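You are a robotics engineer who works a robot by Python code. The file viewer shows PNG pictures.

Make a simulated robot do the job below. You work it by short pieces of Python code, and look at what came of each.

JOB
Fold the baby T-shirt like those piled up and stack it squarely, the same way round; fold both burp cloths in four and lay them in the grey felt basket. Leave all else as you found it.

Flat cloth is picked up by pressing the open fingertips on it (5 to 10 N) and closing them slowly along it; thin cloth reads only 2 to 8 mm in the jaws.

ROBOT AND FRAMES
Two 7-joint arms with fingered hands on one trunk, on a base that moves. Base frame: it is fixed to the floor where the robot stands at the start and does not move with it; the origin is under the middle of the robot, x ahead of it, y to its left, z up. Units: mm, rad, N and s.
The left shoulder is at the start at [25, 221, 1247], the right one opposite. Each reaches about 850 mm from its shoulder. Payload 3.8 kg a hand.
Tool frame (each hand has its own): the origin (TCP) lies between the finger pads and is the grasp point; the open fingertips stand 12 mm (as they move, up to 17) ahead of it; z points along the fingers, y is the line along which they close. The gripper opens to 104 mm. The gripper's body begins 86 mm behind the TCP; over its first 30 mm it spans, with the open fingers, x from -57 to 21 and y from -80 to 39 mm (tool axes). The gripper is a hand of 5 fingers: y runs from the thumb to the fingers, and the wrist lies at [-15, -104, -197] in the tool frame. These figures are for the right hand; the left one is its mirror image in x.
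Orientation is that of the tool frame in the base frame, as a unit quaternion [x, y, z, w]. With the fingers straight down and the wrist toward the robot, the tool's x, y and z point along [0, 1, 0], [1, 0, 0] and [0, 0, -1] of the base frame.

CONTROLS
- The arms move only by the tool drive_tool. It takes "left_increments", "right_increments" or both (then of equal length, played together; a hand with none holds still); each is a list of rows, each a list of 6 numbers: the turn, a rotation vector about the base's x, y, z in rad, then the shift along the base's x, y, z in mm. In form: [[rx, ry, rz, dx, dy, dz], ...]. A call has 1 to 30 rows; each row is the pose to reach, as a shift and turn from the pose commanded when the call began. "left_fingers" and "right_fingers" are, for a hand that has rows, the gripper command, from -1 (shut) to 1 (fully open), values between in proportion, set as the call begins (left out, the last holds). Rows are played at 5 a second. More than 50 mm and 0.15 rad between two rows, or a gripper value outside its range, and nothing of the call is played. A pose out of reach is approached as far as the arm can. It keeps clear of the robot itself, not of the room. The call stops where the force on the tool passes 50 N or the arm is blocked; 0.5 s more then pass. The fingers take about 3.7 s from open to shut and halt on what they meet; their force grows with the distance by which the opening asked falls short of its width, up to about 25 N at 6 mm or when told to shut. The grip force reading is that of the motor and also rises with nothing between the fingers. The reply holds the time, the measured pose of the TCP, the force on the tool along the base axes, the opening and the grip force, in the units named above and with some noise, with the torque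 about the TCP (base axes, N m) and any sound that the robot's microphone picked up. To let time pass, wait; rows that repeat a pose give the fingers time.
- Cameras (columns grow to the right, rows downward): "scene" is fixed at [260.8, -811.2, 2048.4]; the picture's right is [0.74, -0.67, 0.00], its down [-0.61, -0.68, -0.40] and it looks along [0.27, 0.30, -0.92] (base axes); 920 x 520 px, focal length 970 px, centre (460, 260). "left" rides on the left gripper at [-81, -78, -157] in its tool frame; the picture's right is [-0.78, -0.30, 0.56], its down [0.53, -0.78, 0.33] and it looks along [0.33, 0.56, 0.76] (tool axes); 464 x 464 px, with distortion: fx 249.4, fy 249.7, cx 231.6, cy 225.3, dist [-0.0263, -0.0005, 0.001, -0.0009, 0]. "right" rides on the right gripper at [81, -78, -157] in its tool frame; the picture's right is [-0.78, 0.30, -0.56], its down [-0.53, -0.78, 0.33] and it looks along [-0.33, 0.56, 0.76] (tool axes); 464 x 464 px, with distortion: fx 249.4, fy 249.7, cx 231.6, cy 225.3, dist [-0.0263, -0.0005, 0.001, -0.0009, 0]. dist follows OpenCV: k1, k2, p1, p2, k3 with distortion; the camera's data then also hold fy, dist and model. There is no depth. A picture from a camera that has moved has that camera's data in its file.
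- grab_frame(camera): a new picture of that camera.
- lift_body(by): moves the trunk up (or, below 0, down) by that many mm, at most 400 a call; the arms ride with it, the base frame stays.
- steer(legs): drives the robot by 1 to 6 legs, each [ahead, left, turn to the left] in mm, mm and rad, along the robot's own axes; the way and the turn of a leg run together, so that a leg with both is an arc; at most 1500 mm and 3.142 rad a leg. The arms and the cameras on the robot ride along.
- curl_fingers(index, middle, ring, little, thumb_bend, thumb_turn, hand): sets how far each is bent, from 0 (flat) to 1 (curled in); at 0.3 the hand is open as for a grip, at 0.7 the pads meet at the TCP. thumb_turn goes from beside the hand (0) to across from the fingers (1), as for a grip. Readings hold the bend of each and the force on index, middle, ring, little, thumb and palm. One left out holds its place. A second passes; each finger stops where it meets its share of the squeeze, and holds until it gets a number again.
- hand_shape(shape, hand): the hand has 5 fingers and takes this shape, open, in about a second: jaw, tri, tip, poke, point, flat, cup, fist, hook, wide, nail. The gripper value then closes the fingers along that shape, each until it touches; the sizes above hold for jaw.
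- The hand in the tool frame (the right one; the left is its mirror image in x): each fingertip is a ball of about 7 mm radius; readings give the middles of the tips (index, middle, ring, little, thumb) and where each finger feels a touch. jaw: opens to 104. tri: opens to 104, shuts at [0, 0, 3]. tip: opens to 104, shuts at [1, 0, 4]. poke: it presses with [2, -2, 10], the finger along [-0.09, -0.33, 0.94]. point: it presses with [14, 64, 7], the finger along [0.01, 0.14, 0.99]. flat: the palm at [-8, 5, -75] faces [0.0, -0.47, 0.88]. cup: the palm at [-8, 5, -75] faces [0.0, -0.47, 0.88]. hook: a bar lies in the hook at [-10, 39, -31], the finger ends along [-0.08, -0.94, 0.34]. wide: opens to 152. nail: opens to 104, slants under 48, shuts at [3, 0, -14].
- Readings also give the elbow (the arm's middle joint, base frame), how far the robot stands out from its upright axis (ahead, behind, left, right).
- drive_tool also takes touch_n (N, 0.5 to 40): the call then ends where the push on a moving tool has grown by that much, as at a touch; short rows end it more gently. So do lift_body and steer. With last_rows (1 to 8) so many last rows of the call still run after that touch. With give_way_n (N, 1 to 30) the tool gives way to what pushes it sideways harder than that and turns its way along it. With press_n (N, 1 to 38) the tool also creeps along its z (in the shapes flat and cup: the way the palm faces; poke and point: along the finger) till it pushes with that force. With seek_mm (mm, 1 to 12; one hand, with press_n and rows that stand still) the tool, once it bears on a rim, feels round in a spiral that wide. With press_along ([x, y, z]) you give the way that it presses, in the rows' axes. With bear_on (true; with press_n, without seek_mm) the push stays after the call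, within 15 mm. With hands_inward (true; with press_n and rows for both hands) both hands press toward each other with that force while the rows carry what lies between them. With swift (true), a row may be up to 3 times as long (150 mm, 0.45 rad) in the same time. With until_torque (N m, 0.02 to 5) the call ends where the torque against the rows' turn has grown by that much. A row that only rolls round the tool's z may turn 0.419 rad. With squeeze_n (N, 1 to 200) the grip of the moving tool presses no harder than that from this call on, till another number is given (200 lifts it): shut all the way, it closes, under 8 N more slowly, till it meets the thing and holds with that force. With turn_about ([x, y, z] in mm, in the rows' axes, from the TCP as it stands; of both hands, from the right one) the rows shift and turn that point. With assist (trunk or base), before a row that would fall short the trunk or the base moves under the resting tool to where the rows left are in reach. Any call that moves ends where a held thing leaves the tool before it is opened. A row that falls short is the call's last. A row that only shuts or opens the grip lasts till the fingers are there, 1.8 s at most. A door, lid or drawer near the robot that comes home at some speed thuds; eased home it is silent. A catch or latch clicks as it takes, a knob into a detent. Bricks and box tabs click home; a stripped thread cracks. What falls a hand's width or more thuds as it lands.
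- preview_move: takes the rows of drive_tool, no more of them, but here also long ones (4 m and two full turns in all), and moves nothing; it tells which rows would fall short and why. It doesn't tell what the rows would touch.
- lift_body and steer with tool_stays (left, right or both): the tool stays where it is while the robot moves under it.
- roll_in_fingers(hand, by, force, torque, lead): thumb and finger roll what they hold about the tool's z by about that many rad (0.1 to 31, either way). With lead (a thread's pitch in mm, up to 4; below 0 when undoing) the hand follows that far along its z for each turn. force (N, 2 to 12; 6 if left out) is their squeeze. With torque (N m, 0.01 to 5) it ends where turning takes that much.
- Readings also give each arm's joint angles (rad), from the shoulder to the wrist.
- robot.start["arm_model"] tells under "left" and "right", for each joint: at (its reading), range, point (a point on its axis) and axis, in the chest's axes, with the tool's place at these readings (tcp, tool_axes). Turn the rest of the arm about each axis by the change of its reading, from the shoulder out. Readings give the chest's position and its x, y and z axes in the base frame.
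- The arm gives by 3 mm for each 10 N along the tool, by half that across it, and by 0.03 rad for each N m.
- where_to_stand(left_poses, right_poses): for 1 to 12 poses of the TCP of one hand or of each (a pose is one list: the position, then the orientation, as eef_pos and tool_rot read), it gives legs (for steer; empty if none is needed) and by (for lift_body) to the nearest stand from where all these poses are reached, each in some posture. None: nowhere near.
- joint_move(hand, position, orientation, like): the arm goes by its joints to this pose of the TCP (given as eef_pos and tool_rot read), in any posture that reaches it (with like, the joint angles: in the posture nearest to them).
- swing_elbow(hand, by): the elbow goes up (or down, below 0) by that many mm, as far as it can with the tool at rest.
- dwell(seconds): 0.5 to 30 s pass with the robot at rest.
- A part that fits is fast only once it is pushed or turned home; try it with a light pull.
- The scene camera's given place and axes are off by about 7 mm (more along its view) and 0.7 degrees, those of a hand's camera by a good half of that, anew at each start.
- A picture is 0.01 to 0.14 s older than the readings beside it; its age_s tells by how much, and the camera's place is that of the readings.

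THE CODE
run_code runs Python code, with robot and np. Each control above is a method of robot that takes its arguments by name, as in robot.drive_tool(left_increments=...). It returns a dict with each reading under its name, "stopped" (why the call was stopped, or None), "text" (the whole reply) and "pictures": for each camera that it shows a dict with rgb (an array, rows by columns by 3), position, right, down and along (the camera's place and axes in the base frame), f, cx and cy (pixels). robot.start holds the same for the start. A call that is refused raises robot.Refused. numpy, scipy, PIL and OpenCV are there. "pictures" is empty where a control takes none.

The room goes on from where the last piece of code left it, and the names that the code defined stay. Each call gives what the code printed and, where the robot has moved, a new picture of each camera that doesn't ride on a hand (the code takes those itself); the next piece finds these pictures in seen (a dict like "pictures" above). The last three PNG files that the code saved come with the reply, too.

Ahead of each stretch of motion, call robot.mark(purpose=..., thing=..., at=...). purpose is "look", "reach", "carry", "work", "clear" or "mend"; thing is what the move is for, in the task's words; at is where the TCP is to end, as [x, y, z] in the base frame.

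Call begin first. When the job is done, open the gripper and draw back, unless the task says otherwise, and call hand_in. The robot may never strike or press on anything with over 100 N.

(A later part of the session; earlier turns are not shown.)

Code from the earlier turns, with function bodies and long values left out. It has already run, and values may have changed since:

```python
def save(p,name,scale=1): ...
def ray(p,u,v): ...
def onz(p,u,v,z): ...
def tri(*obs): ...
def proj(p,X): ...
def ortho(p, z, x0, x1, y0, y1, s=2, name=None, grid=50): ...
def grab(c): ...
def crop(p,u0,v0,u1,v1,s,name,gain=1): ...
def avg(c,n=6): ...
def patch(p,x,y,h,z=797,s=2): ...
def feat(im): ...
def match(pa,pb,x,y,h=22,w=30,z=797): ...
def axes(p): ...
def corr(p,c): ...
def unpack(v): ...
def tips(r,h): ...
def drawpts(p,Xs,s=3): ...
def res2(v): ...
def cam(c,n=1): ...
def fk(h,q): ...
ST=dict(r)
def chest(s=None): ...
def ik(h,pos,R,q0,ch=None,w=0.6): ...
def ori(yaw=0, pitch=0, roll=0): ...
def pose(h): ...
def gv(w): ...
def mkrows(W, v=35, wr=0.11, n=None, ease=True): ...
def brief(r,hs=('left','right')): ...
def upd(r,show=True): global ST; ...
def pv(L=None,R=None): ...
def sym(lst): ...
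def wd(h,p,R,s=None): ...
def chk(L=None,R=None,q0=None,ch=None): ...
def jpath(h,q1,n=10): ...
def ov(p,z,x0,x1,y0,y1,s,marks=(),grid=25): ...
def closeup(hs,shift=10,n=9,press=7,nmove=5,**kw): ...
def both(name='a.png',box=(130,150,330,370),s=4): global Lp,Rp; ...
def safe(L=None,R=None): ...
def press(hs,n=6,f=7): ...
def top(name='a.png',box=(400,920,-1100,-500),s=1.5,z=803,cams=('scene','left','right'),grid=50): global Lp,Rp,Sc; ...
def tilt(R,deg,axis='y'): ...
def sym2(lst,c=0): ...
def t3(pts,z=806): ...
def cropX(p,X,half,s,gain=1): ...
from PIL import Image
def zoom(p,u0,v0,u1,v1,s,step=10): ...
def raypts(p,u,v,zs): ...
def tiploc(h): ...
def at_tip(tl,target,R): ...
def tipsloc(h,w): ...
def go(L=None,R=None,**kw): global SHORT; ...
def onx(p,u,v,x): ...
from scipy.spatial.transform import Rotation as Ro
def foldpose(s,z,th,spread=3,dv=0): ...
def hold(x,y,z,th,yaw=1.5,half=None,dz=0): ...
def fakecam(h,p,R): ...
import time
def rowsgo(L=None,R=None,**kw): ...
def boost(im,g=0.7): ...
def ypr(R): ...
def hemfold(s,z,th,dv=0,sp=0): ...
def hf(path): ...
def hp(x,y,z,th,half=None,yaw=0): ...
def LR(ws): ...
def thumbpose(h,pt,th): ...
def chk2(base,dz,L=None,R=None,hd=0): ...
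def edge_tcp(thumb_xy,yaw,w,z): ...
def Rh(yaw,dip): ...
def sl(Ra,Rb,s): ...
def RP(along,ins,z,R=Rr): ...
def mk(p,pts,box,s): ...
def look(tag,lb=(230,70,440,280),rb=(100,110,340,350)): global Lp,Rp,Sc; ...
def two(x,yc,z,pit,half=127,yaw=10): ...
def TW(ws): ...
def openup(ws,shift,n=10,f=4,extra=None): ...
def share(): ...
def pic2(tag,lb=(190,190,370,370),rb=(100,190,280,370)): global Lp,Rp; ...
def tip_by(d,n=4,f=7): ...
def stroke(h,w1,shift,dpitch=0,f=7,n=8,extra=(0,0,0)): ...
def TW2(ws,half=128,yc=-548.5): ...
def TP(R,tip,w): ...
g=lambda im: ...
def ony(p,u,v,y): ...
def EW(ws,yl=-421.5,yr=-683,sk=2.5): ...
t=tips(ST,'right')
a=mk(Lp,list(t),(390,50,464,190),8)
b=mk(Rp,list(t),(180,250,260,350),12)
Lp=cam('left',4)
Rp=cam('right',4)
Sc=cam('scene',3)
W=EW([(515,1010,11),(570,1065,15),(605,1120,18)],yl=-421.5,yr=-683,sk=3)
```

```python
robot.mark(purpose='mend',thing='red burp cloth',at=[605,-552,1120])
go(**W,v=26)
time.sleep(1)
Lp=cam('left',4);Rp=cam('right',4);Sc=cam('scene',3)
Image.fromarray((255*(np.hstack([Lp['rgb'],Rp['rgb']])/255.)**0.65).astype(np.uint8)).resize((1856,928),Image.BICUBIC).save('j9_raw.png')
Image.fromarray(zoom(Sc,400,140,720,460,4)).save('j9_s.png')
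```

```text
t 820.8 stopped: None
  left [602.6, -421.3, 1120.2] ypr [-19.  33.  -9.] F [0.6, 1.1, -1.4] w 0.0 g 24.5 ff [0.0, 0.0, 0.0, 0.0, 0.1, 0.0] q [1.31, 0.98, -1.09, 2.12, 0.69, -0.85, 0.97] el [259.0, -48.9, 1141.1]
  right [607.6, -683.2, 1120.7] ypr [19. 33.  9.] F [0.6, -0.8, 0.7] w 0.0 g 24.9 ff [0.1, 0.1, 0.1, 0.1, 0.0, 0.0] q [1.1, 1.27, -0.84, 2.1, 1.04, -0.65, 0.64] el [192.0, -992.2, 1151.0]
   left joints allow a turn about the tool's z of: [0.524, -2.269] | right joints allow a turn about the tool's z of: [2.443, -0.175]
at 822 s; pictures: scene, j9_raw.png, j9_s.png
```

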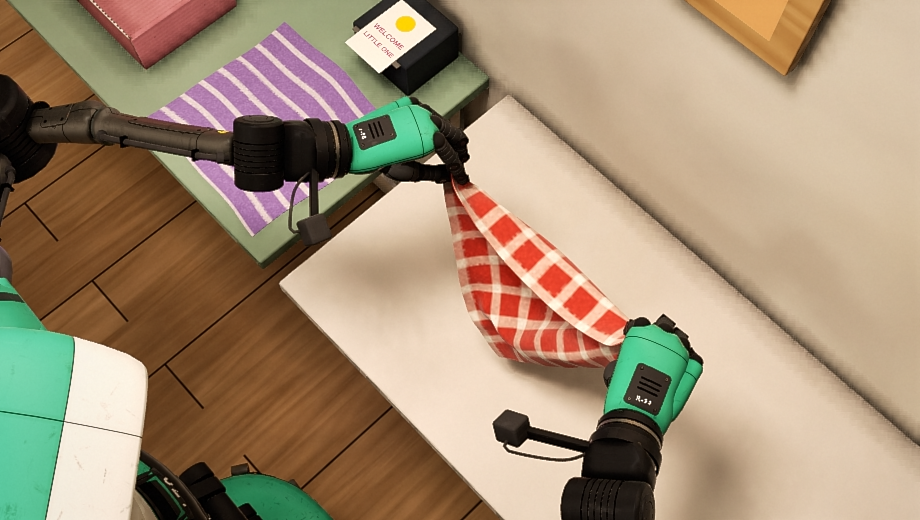

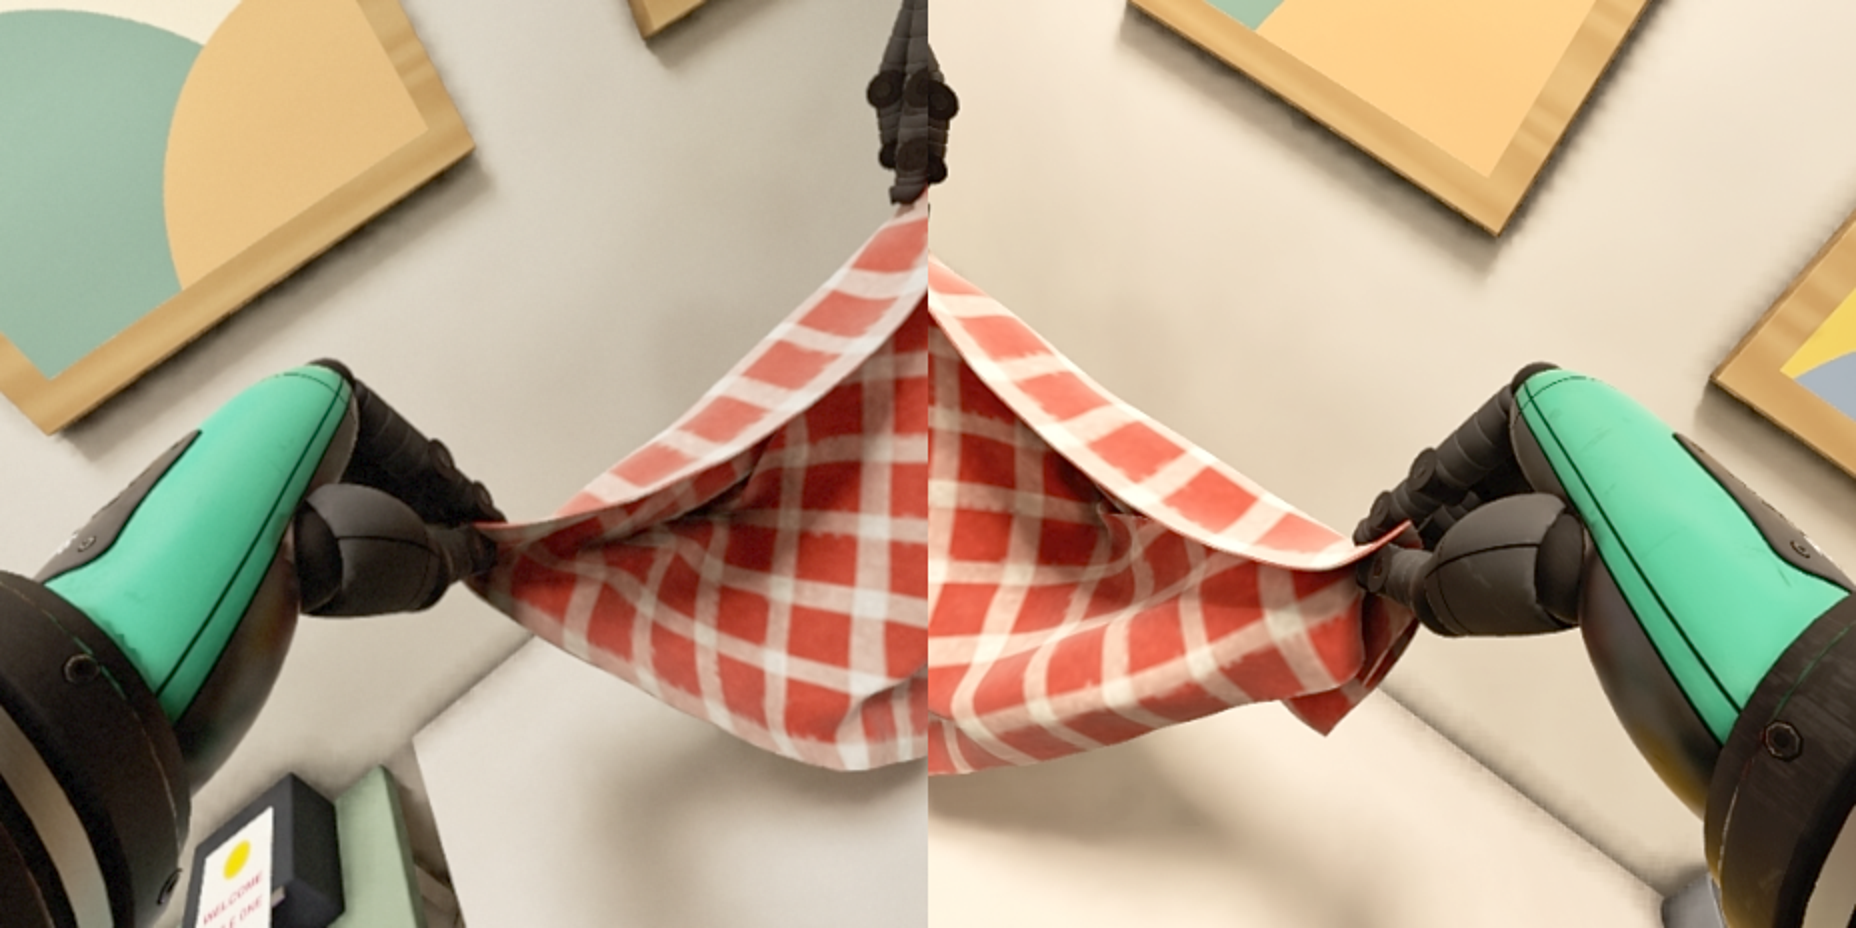

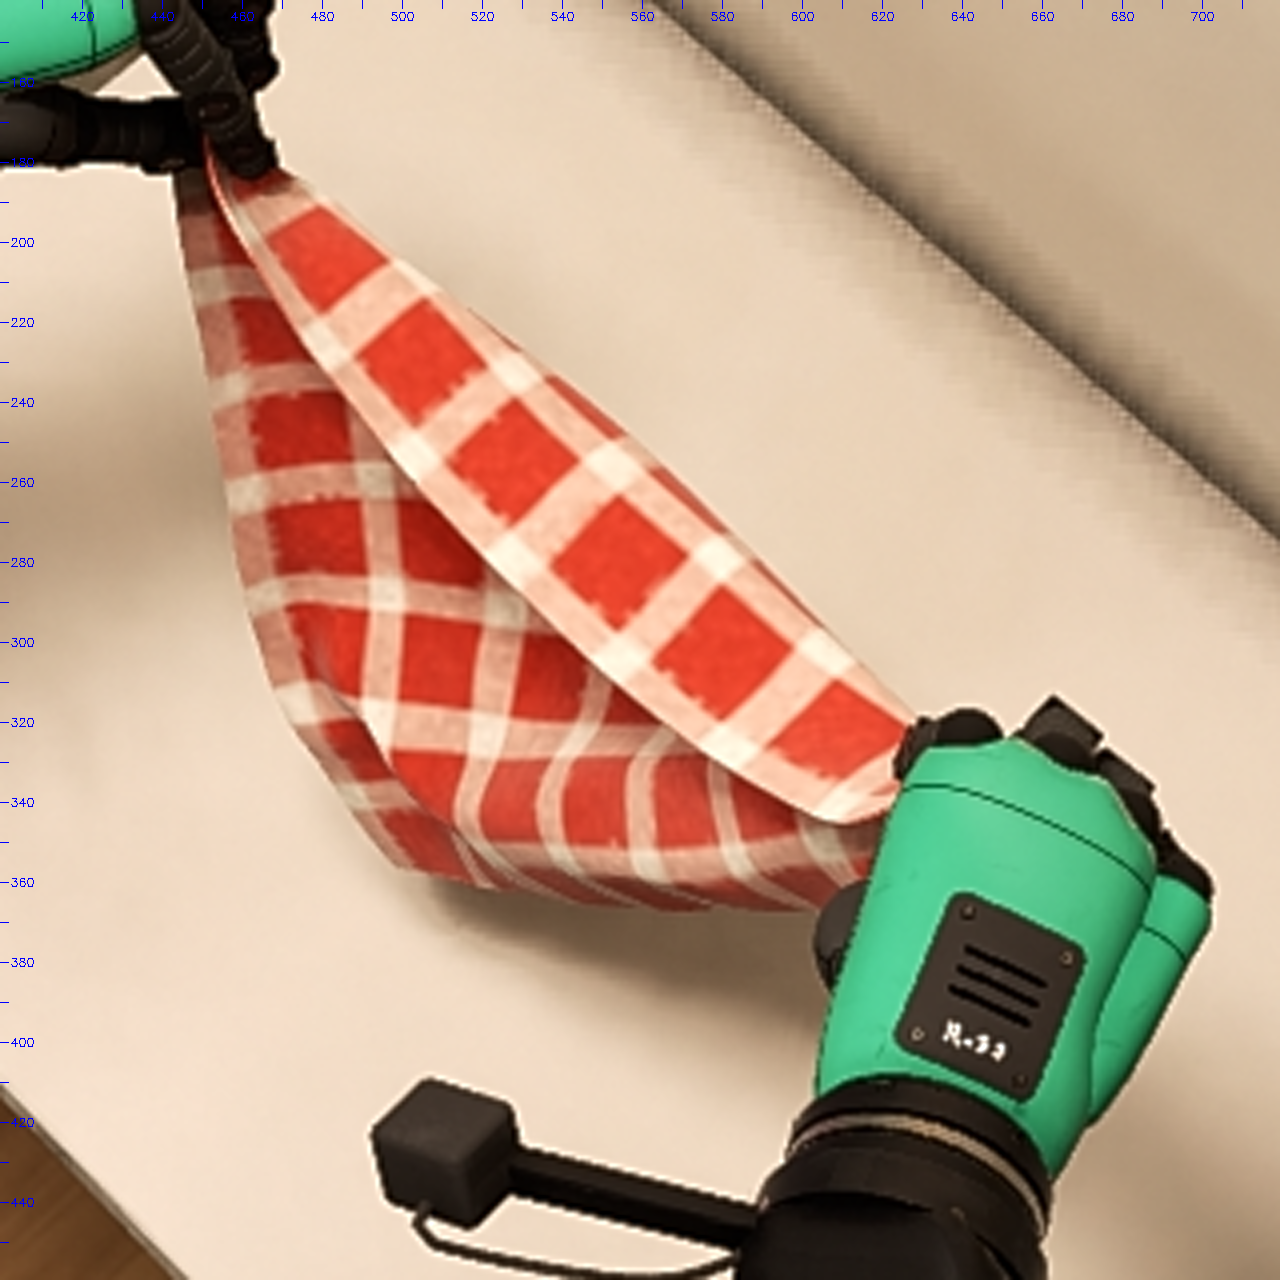

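```python
Lp=cam('left',8);Rp=cam('right',8)
t=tips(ST,'right')
a=mk(Lp,list(t),(404,60,464,160),10)
b=mk(Rp,list(t),(160,250,260,350),10)
Image.fromarray(np.hstack([(255*(a/255.)**0.7).astype(np.uint8),(255*(b/255.)**0.6).astype(np.uint8)])).save('k0.png')
a=zoom(Lp,280,180,430,300,6);b=zoom(Rp,20,190,170,310,6)
Image.fromarray((255*(np.hstack([a,b])/255.)**0.6).astype(np.uint8)).save('k1.png')
```

```text
at 822 s; pictures: k0.png, k1.png
```

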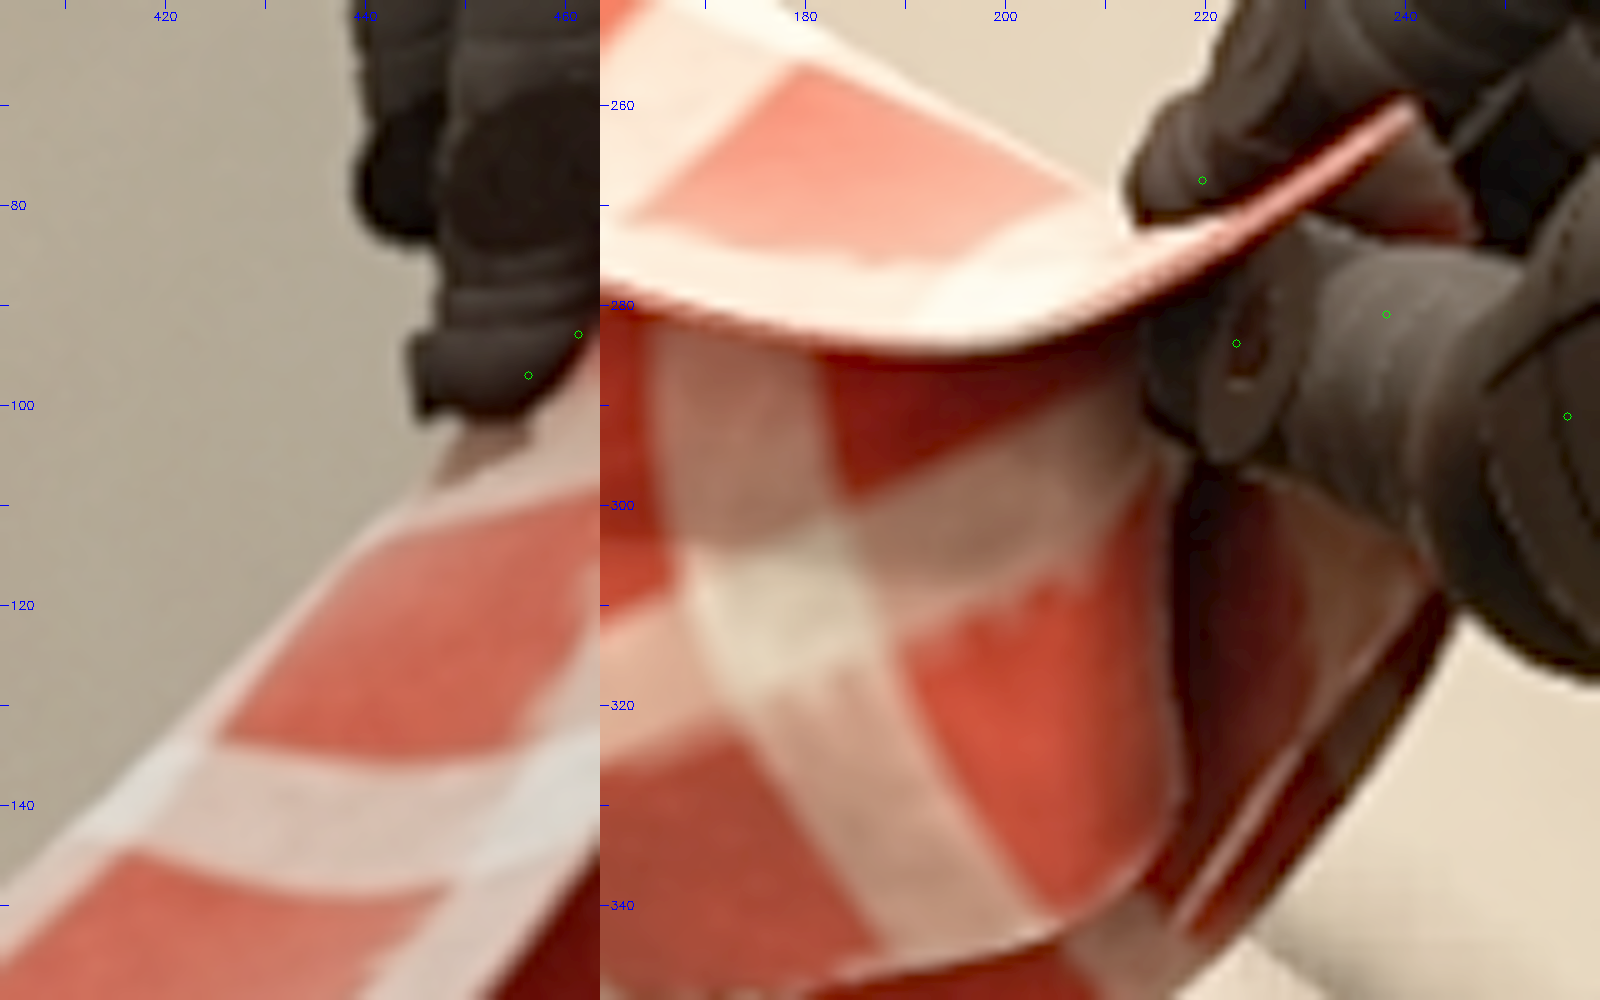

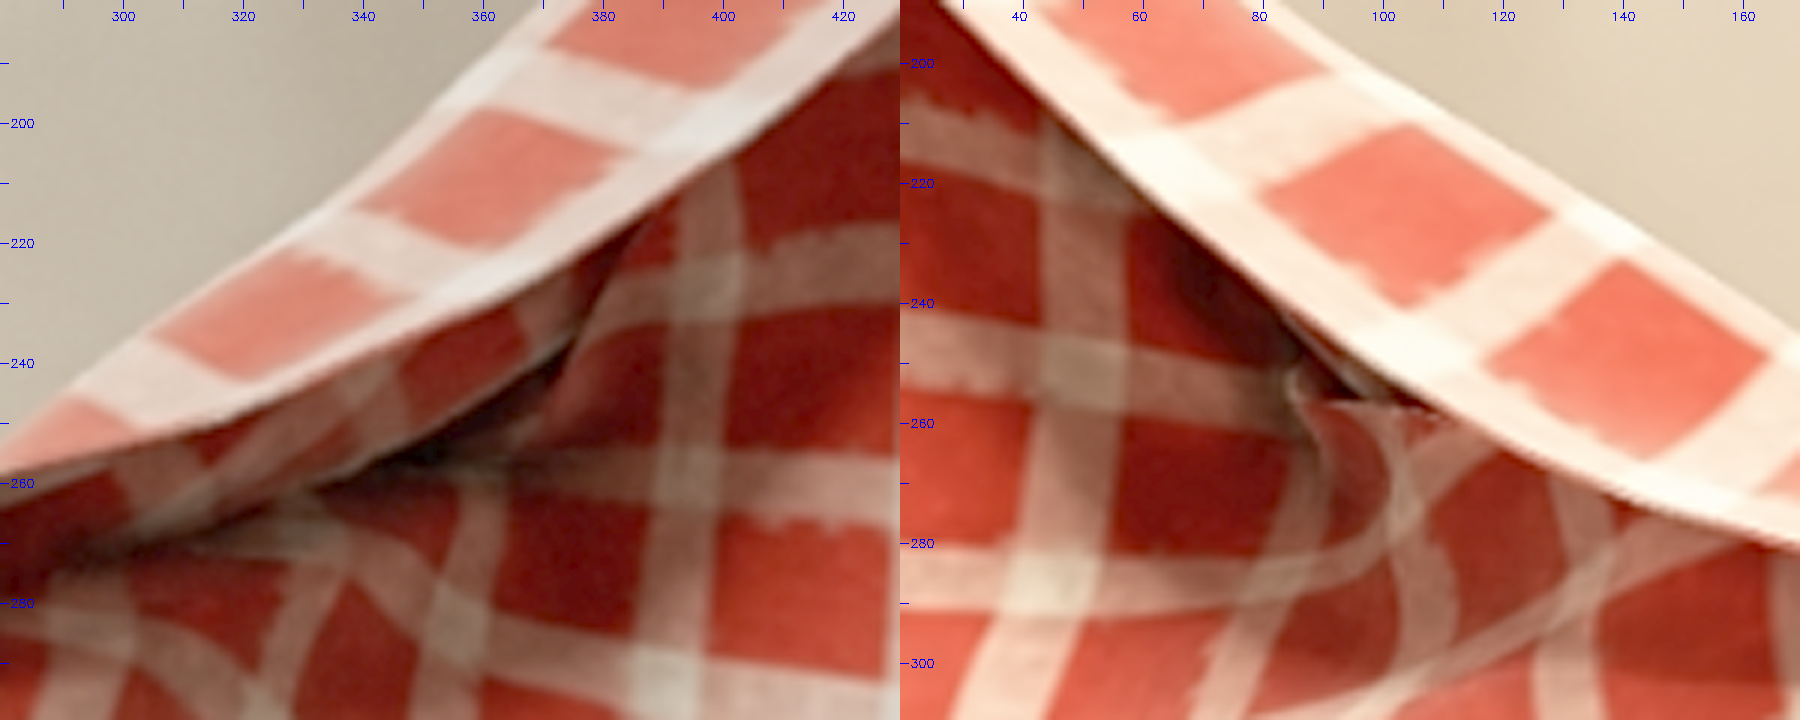

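```python
pl,Rl=pose('left');pr,Rr=pose('right')
mid=np.array([605,-552,1121.])
def SW(phis,rl=25,rr=62,d=264,mid=mid):
    L=[];R=[]
    for ph in phis:
        s=ph/phis[-1];e=np.array([0,np.cos(np.radians(ph)),np.sin(np.radians(ph))])*d/2
        L.append((mid+e+[-2,0,0],Ro.from_euler('x',rl*s,degrees=True)*Rl));R.append((mid-e+[2,0,0],Ro.from_euler('x',rr*s,degrees=True)*Rr))
    return dict(L=L,R=R)
W=SW([19,38,57,76])
chk(**W);print(safe(**W));print(W['R'][-1][1].as_matrix().round(2),W['L'][-1][1].as_matrix().round(2))
```

```text
l [ 603. -427. 1164.] d 368 [ 1.47  0.9  -1.09  2.08  0.82 -1.01  0.85] 0.0 [ 282.  -64. 1166.]
l [ 603. -448. 1202.] d 388 [ 1.66  0.78 -1.15  1.99  0.89 -1.15  0.8 ] 0.0 [ 308.  -90. 1202.]
l [ 603. -480. 1232.] d 415 [ 1.83  0.63 -1.25  1.88  0.95 -1.25  0.77] 0.0 [ 329. -126. 1243.]
l [ 603. -520. 1249.] d 446 [ 1.97  0.46 -1.34  1.74  0.99 -1.31  0.74] 0.0 [ 342. -171. 1281.]
r [ 607. -677. 1078.] d 366 [ 0.8   1.3  -0.76  2.08  0.87 -0.32  0.9 ] 0.0 [ 171. -995. 1132.]
r [ 607. -656. 1040.] d 381 [ 0.4   1.09 -0.47  2.02  0.74 -0.16  0.98] 0.0 [ 160. -973. 1061.]
r [ 607. -624. 1010.] d 403 [ 0.27  0.86 -0.44  1.93  0.73  0.    0.96] 0.0 [ 152. -932.  999.]
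r [ 607. -584.  993.] d 429 [ 0.25  0.65 -0.5   1.82  0.76  0.18  0.96] 0.0 [ 152. -885.  958.]
True
[[-0.41  0.79  0.45]
 [ 0.31 -0.35  0.88]
 [ 0.86  0.5  -0.1 ]] [[ 0.4   0.79  0.46]
 [ 0.88 -0.48  0.05]
 [ 0.26  0.38 -0.89]]
at 822 s; pictures: scene
```

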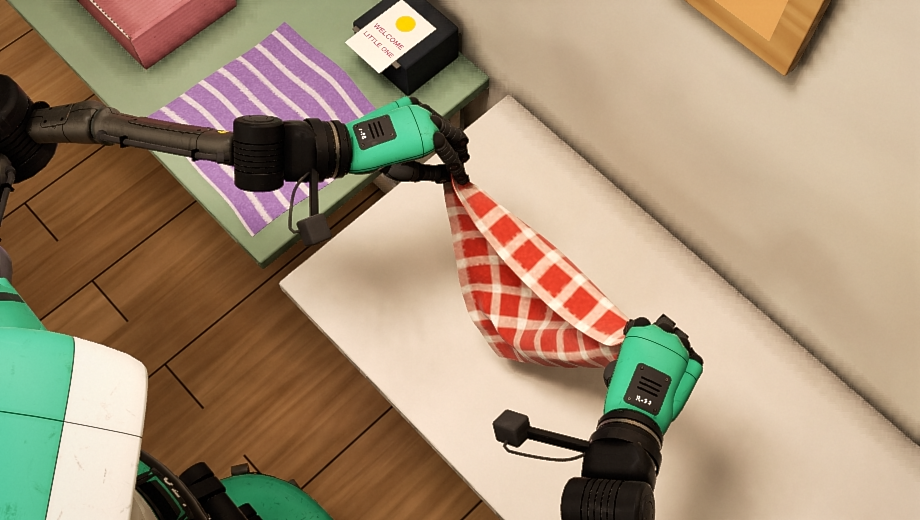

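```python
robot.mark(purpose='mend',thing='red burp cloth',at=[607,-584,993])
go(**W,v=26)
time.sleep(1)
def three(tag,sb=(400,60,720,400),gam=0.65):
    global Lp,Rp,Sc
    Lp=cam('left',4);Rp=cam('right',4);Sc=cam('scene',3)
    a=zoom(Lp,0,0,464,464,2);b=zoom(Rp,0,0,464,464,2)
    Image.fromarray((255*(np.hstack([a,b])/255.)**gam).astype(np.uint8)).save(tag+'_h.png')
    Image.fromarray(zoom(Sc,*sb,3)).save(tag+'_s.png')
three('k2')
```

```text
t 824.5 stopped: None
  left [602.8, -520.9, 1248.9] ypr [-31.  23.  17.] F [0.5, 1.7, -0.5] w 0.0 g 25.1 ff [0.0, 0.0, 0.1, 0.0, 0.1, 0.1] q [1.82, 0.42, -1.17, 1.74, 0.88, -1.42, 0.68] el [355.0, -182.0, 1247.0]
  right [607.4, -583.9, 993.2] ypr [-24.  30.  83.] F [-0.3, -0.8, 1.3] w 0.0 g 24.9 ff [0.0, 0.0, 0.0, 0.0, 0.0, 0.1] q [0.22, 0.6, -0.44, 1.82, 0.47, 0.14, 1.22] el [146.0, -874.2, 948.1]
   left joints allow a turn about the tool's z of: [2.094, -2.269] | right joints allow a turn about the tool's z of: [2.967, -5.236]
at 826 s; pictures: scene, k2_h.png, k2_s.png
```

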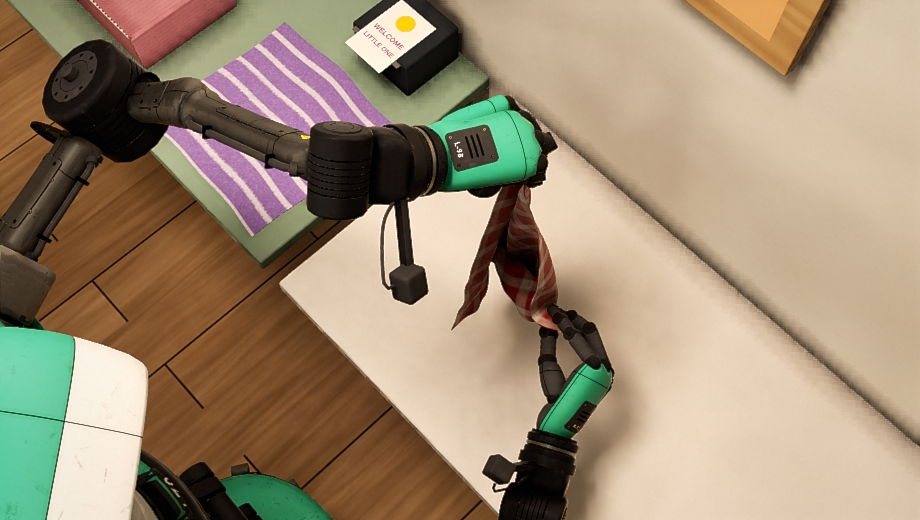

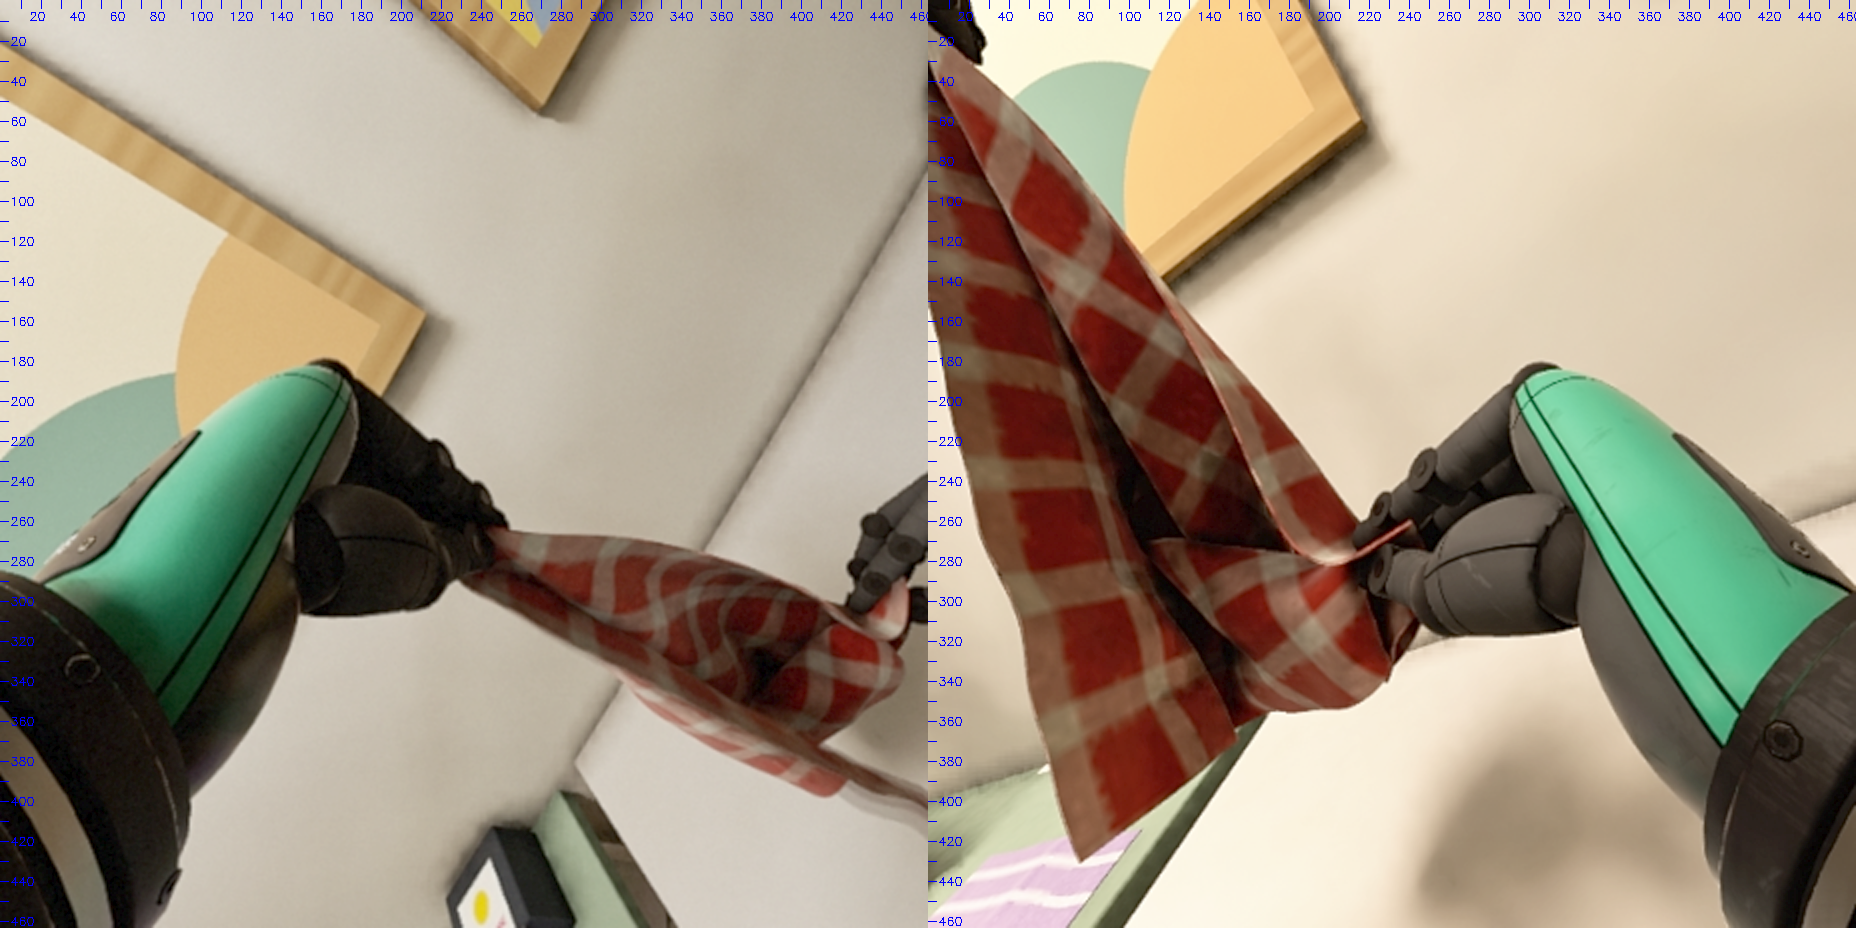

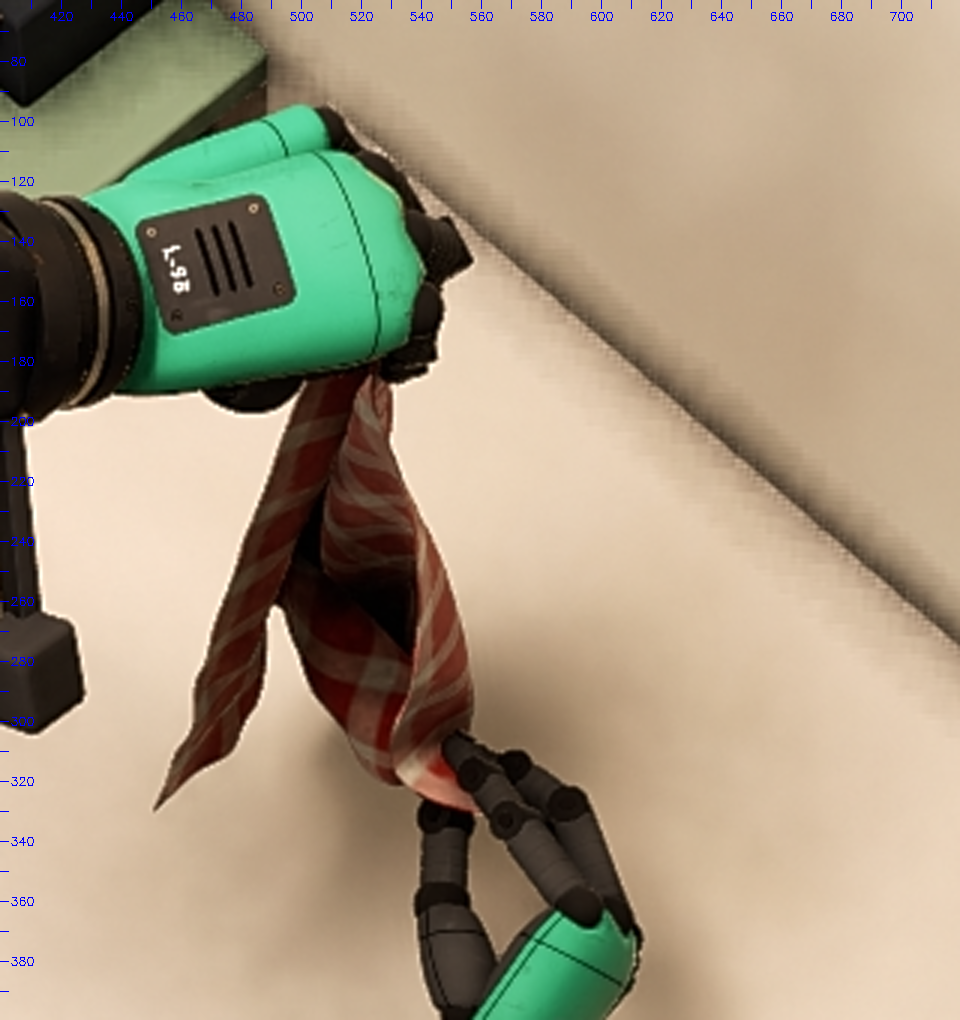

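```python
print('V',tri((Sc,451,329),(Rp,77,430)))
p,R=pose('right')
robot.mark(purpose='mend',thing='red burp cloth',at=p.round().tolist())
go(R=[(p,None)],n=1,hold=3,rw=34)
time.sleep(1.5)
three('k3')
```

```text
V (array([ 513.3, -509.2,  972.1]), [0.9, 0.9])
t 827.7 stopped: None
  left [602.6, -520.6, 1248.4] ypr [-31.  22.  17.] F [0.5, 1.7, -0.7] w 0.0 g 24.8 ff [0.0, 0.0, 0.0, 0.0, 0.0, 0.0] q [1.83, 0.41, -1.17, 1.74, 0.89, -1.42, 0.67] el [354.9, -183.1, 1246.9]
  right [607.4, -583.8, 993.1] ypr [-24.  30.  83.] F [-0.3, -1.0, 1.3] w 33.3 g 0.0 ff [0.1, 0.1, 0.0, 0.0, 0.0, 0.0] q [0.22, 0.6, -0.44, 1.82, 0.47, 0.14, 1.22] el [146.0, -874.2, 948.1]
   right joints allow a turn about the tool's z of: [2.967, -5.236]
at 832 s; pictures: scene, k3_h.png, k3_s.png
```

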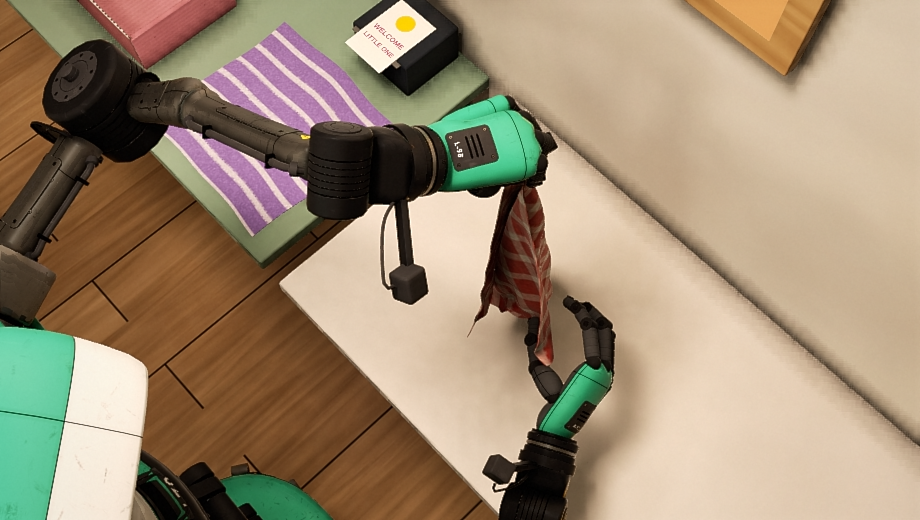

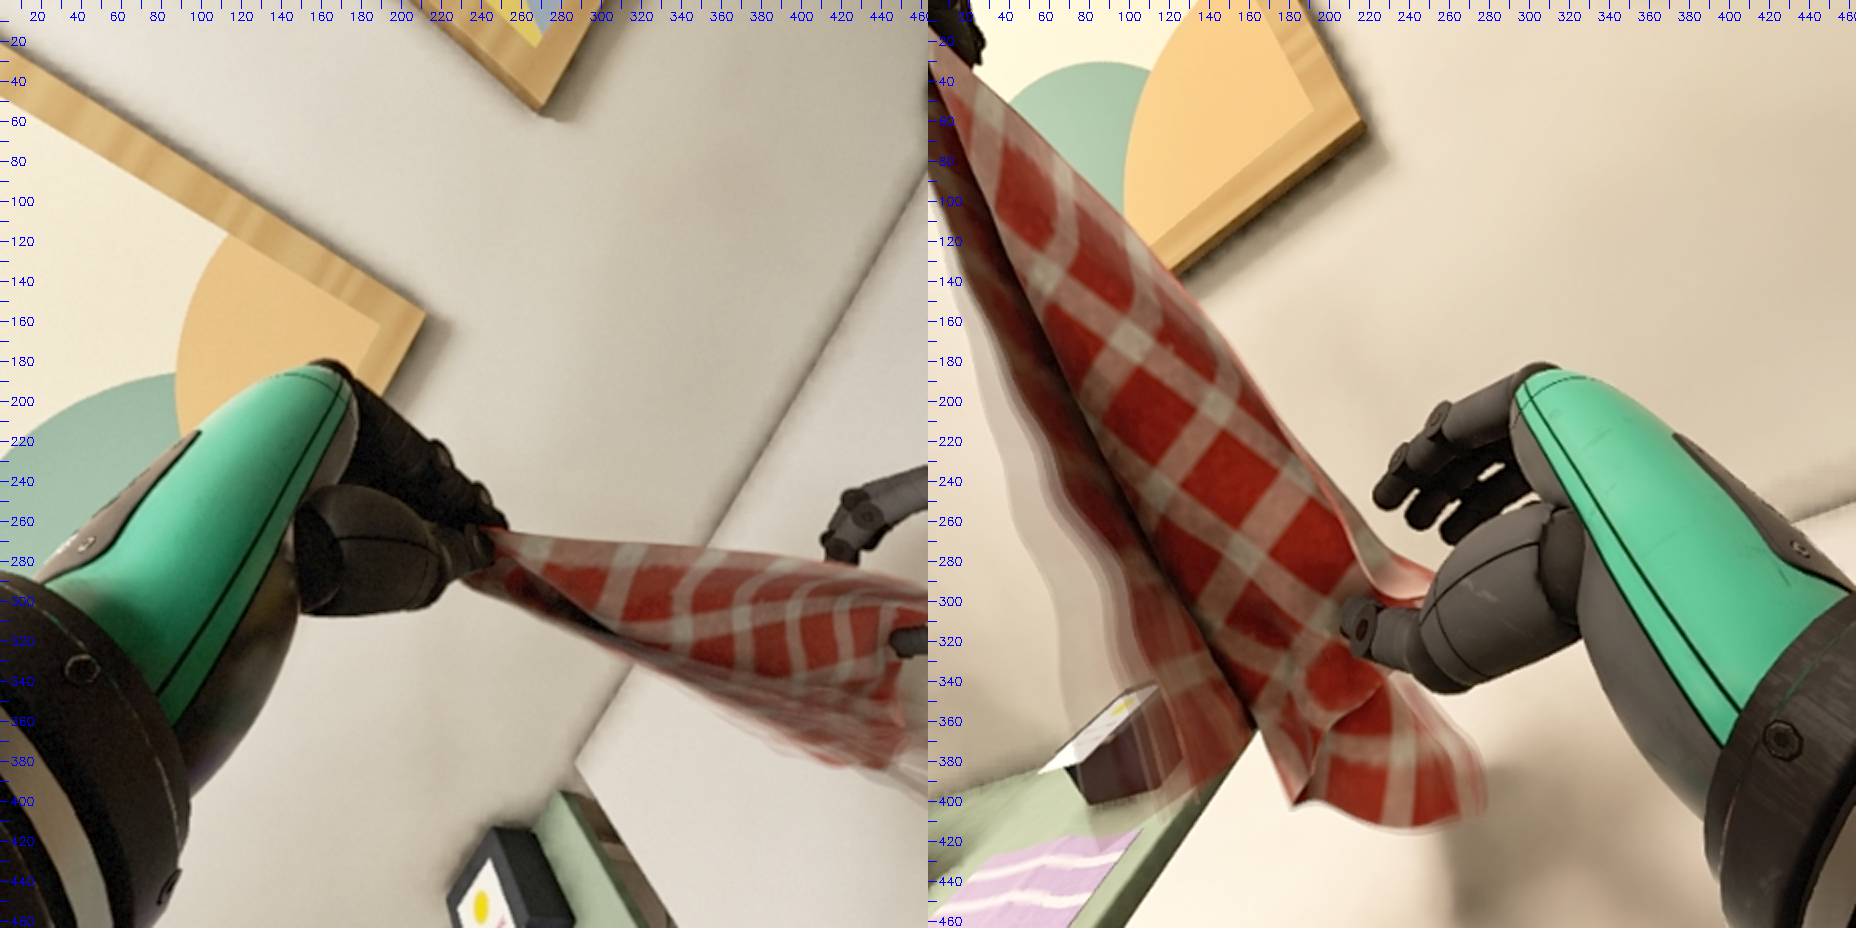

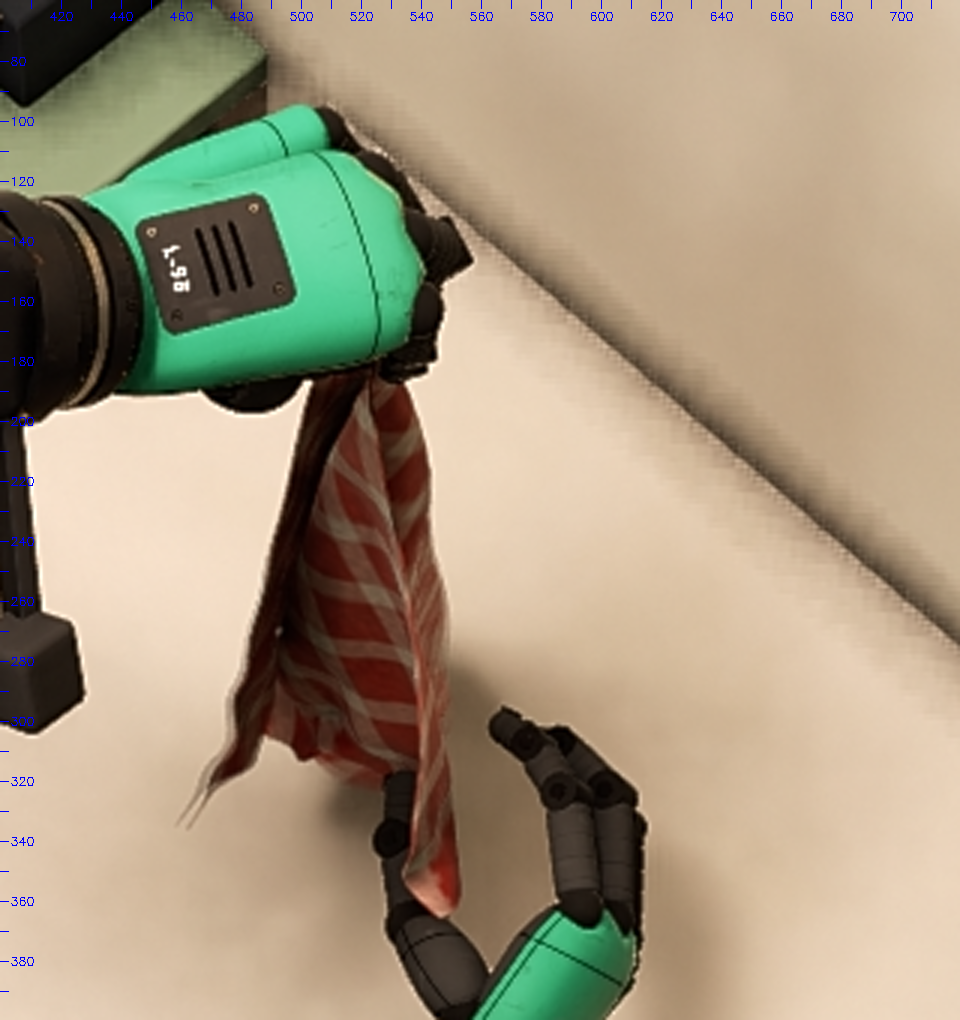

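```python
time.sleep(2.5)
three('k4',sb=(450,160,650,420))
t=tips(ST,'right');p,R=pose('right')
b=mk(Rp,list(t)+[p],(150,200,300,420),5)
Image.fromarray((255*(b/255.)**0.6).astype(np.uint8)).save('k4_r.png')
Image.fromarray(mk(Sc,list(t)+[p],(490,260,630,400),8)).save('k4_s.png')
```

```text
at 837 s; pictures: k4_h.png, k4_r.png, k4_s.png
```

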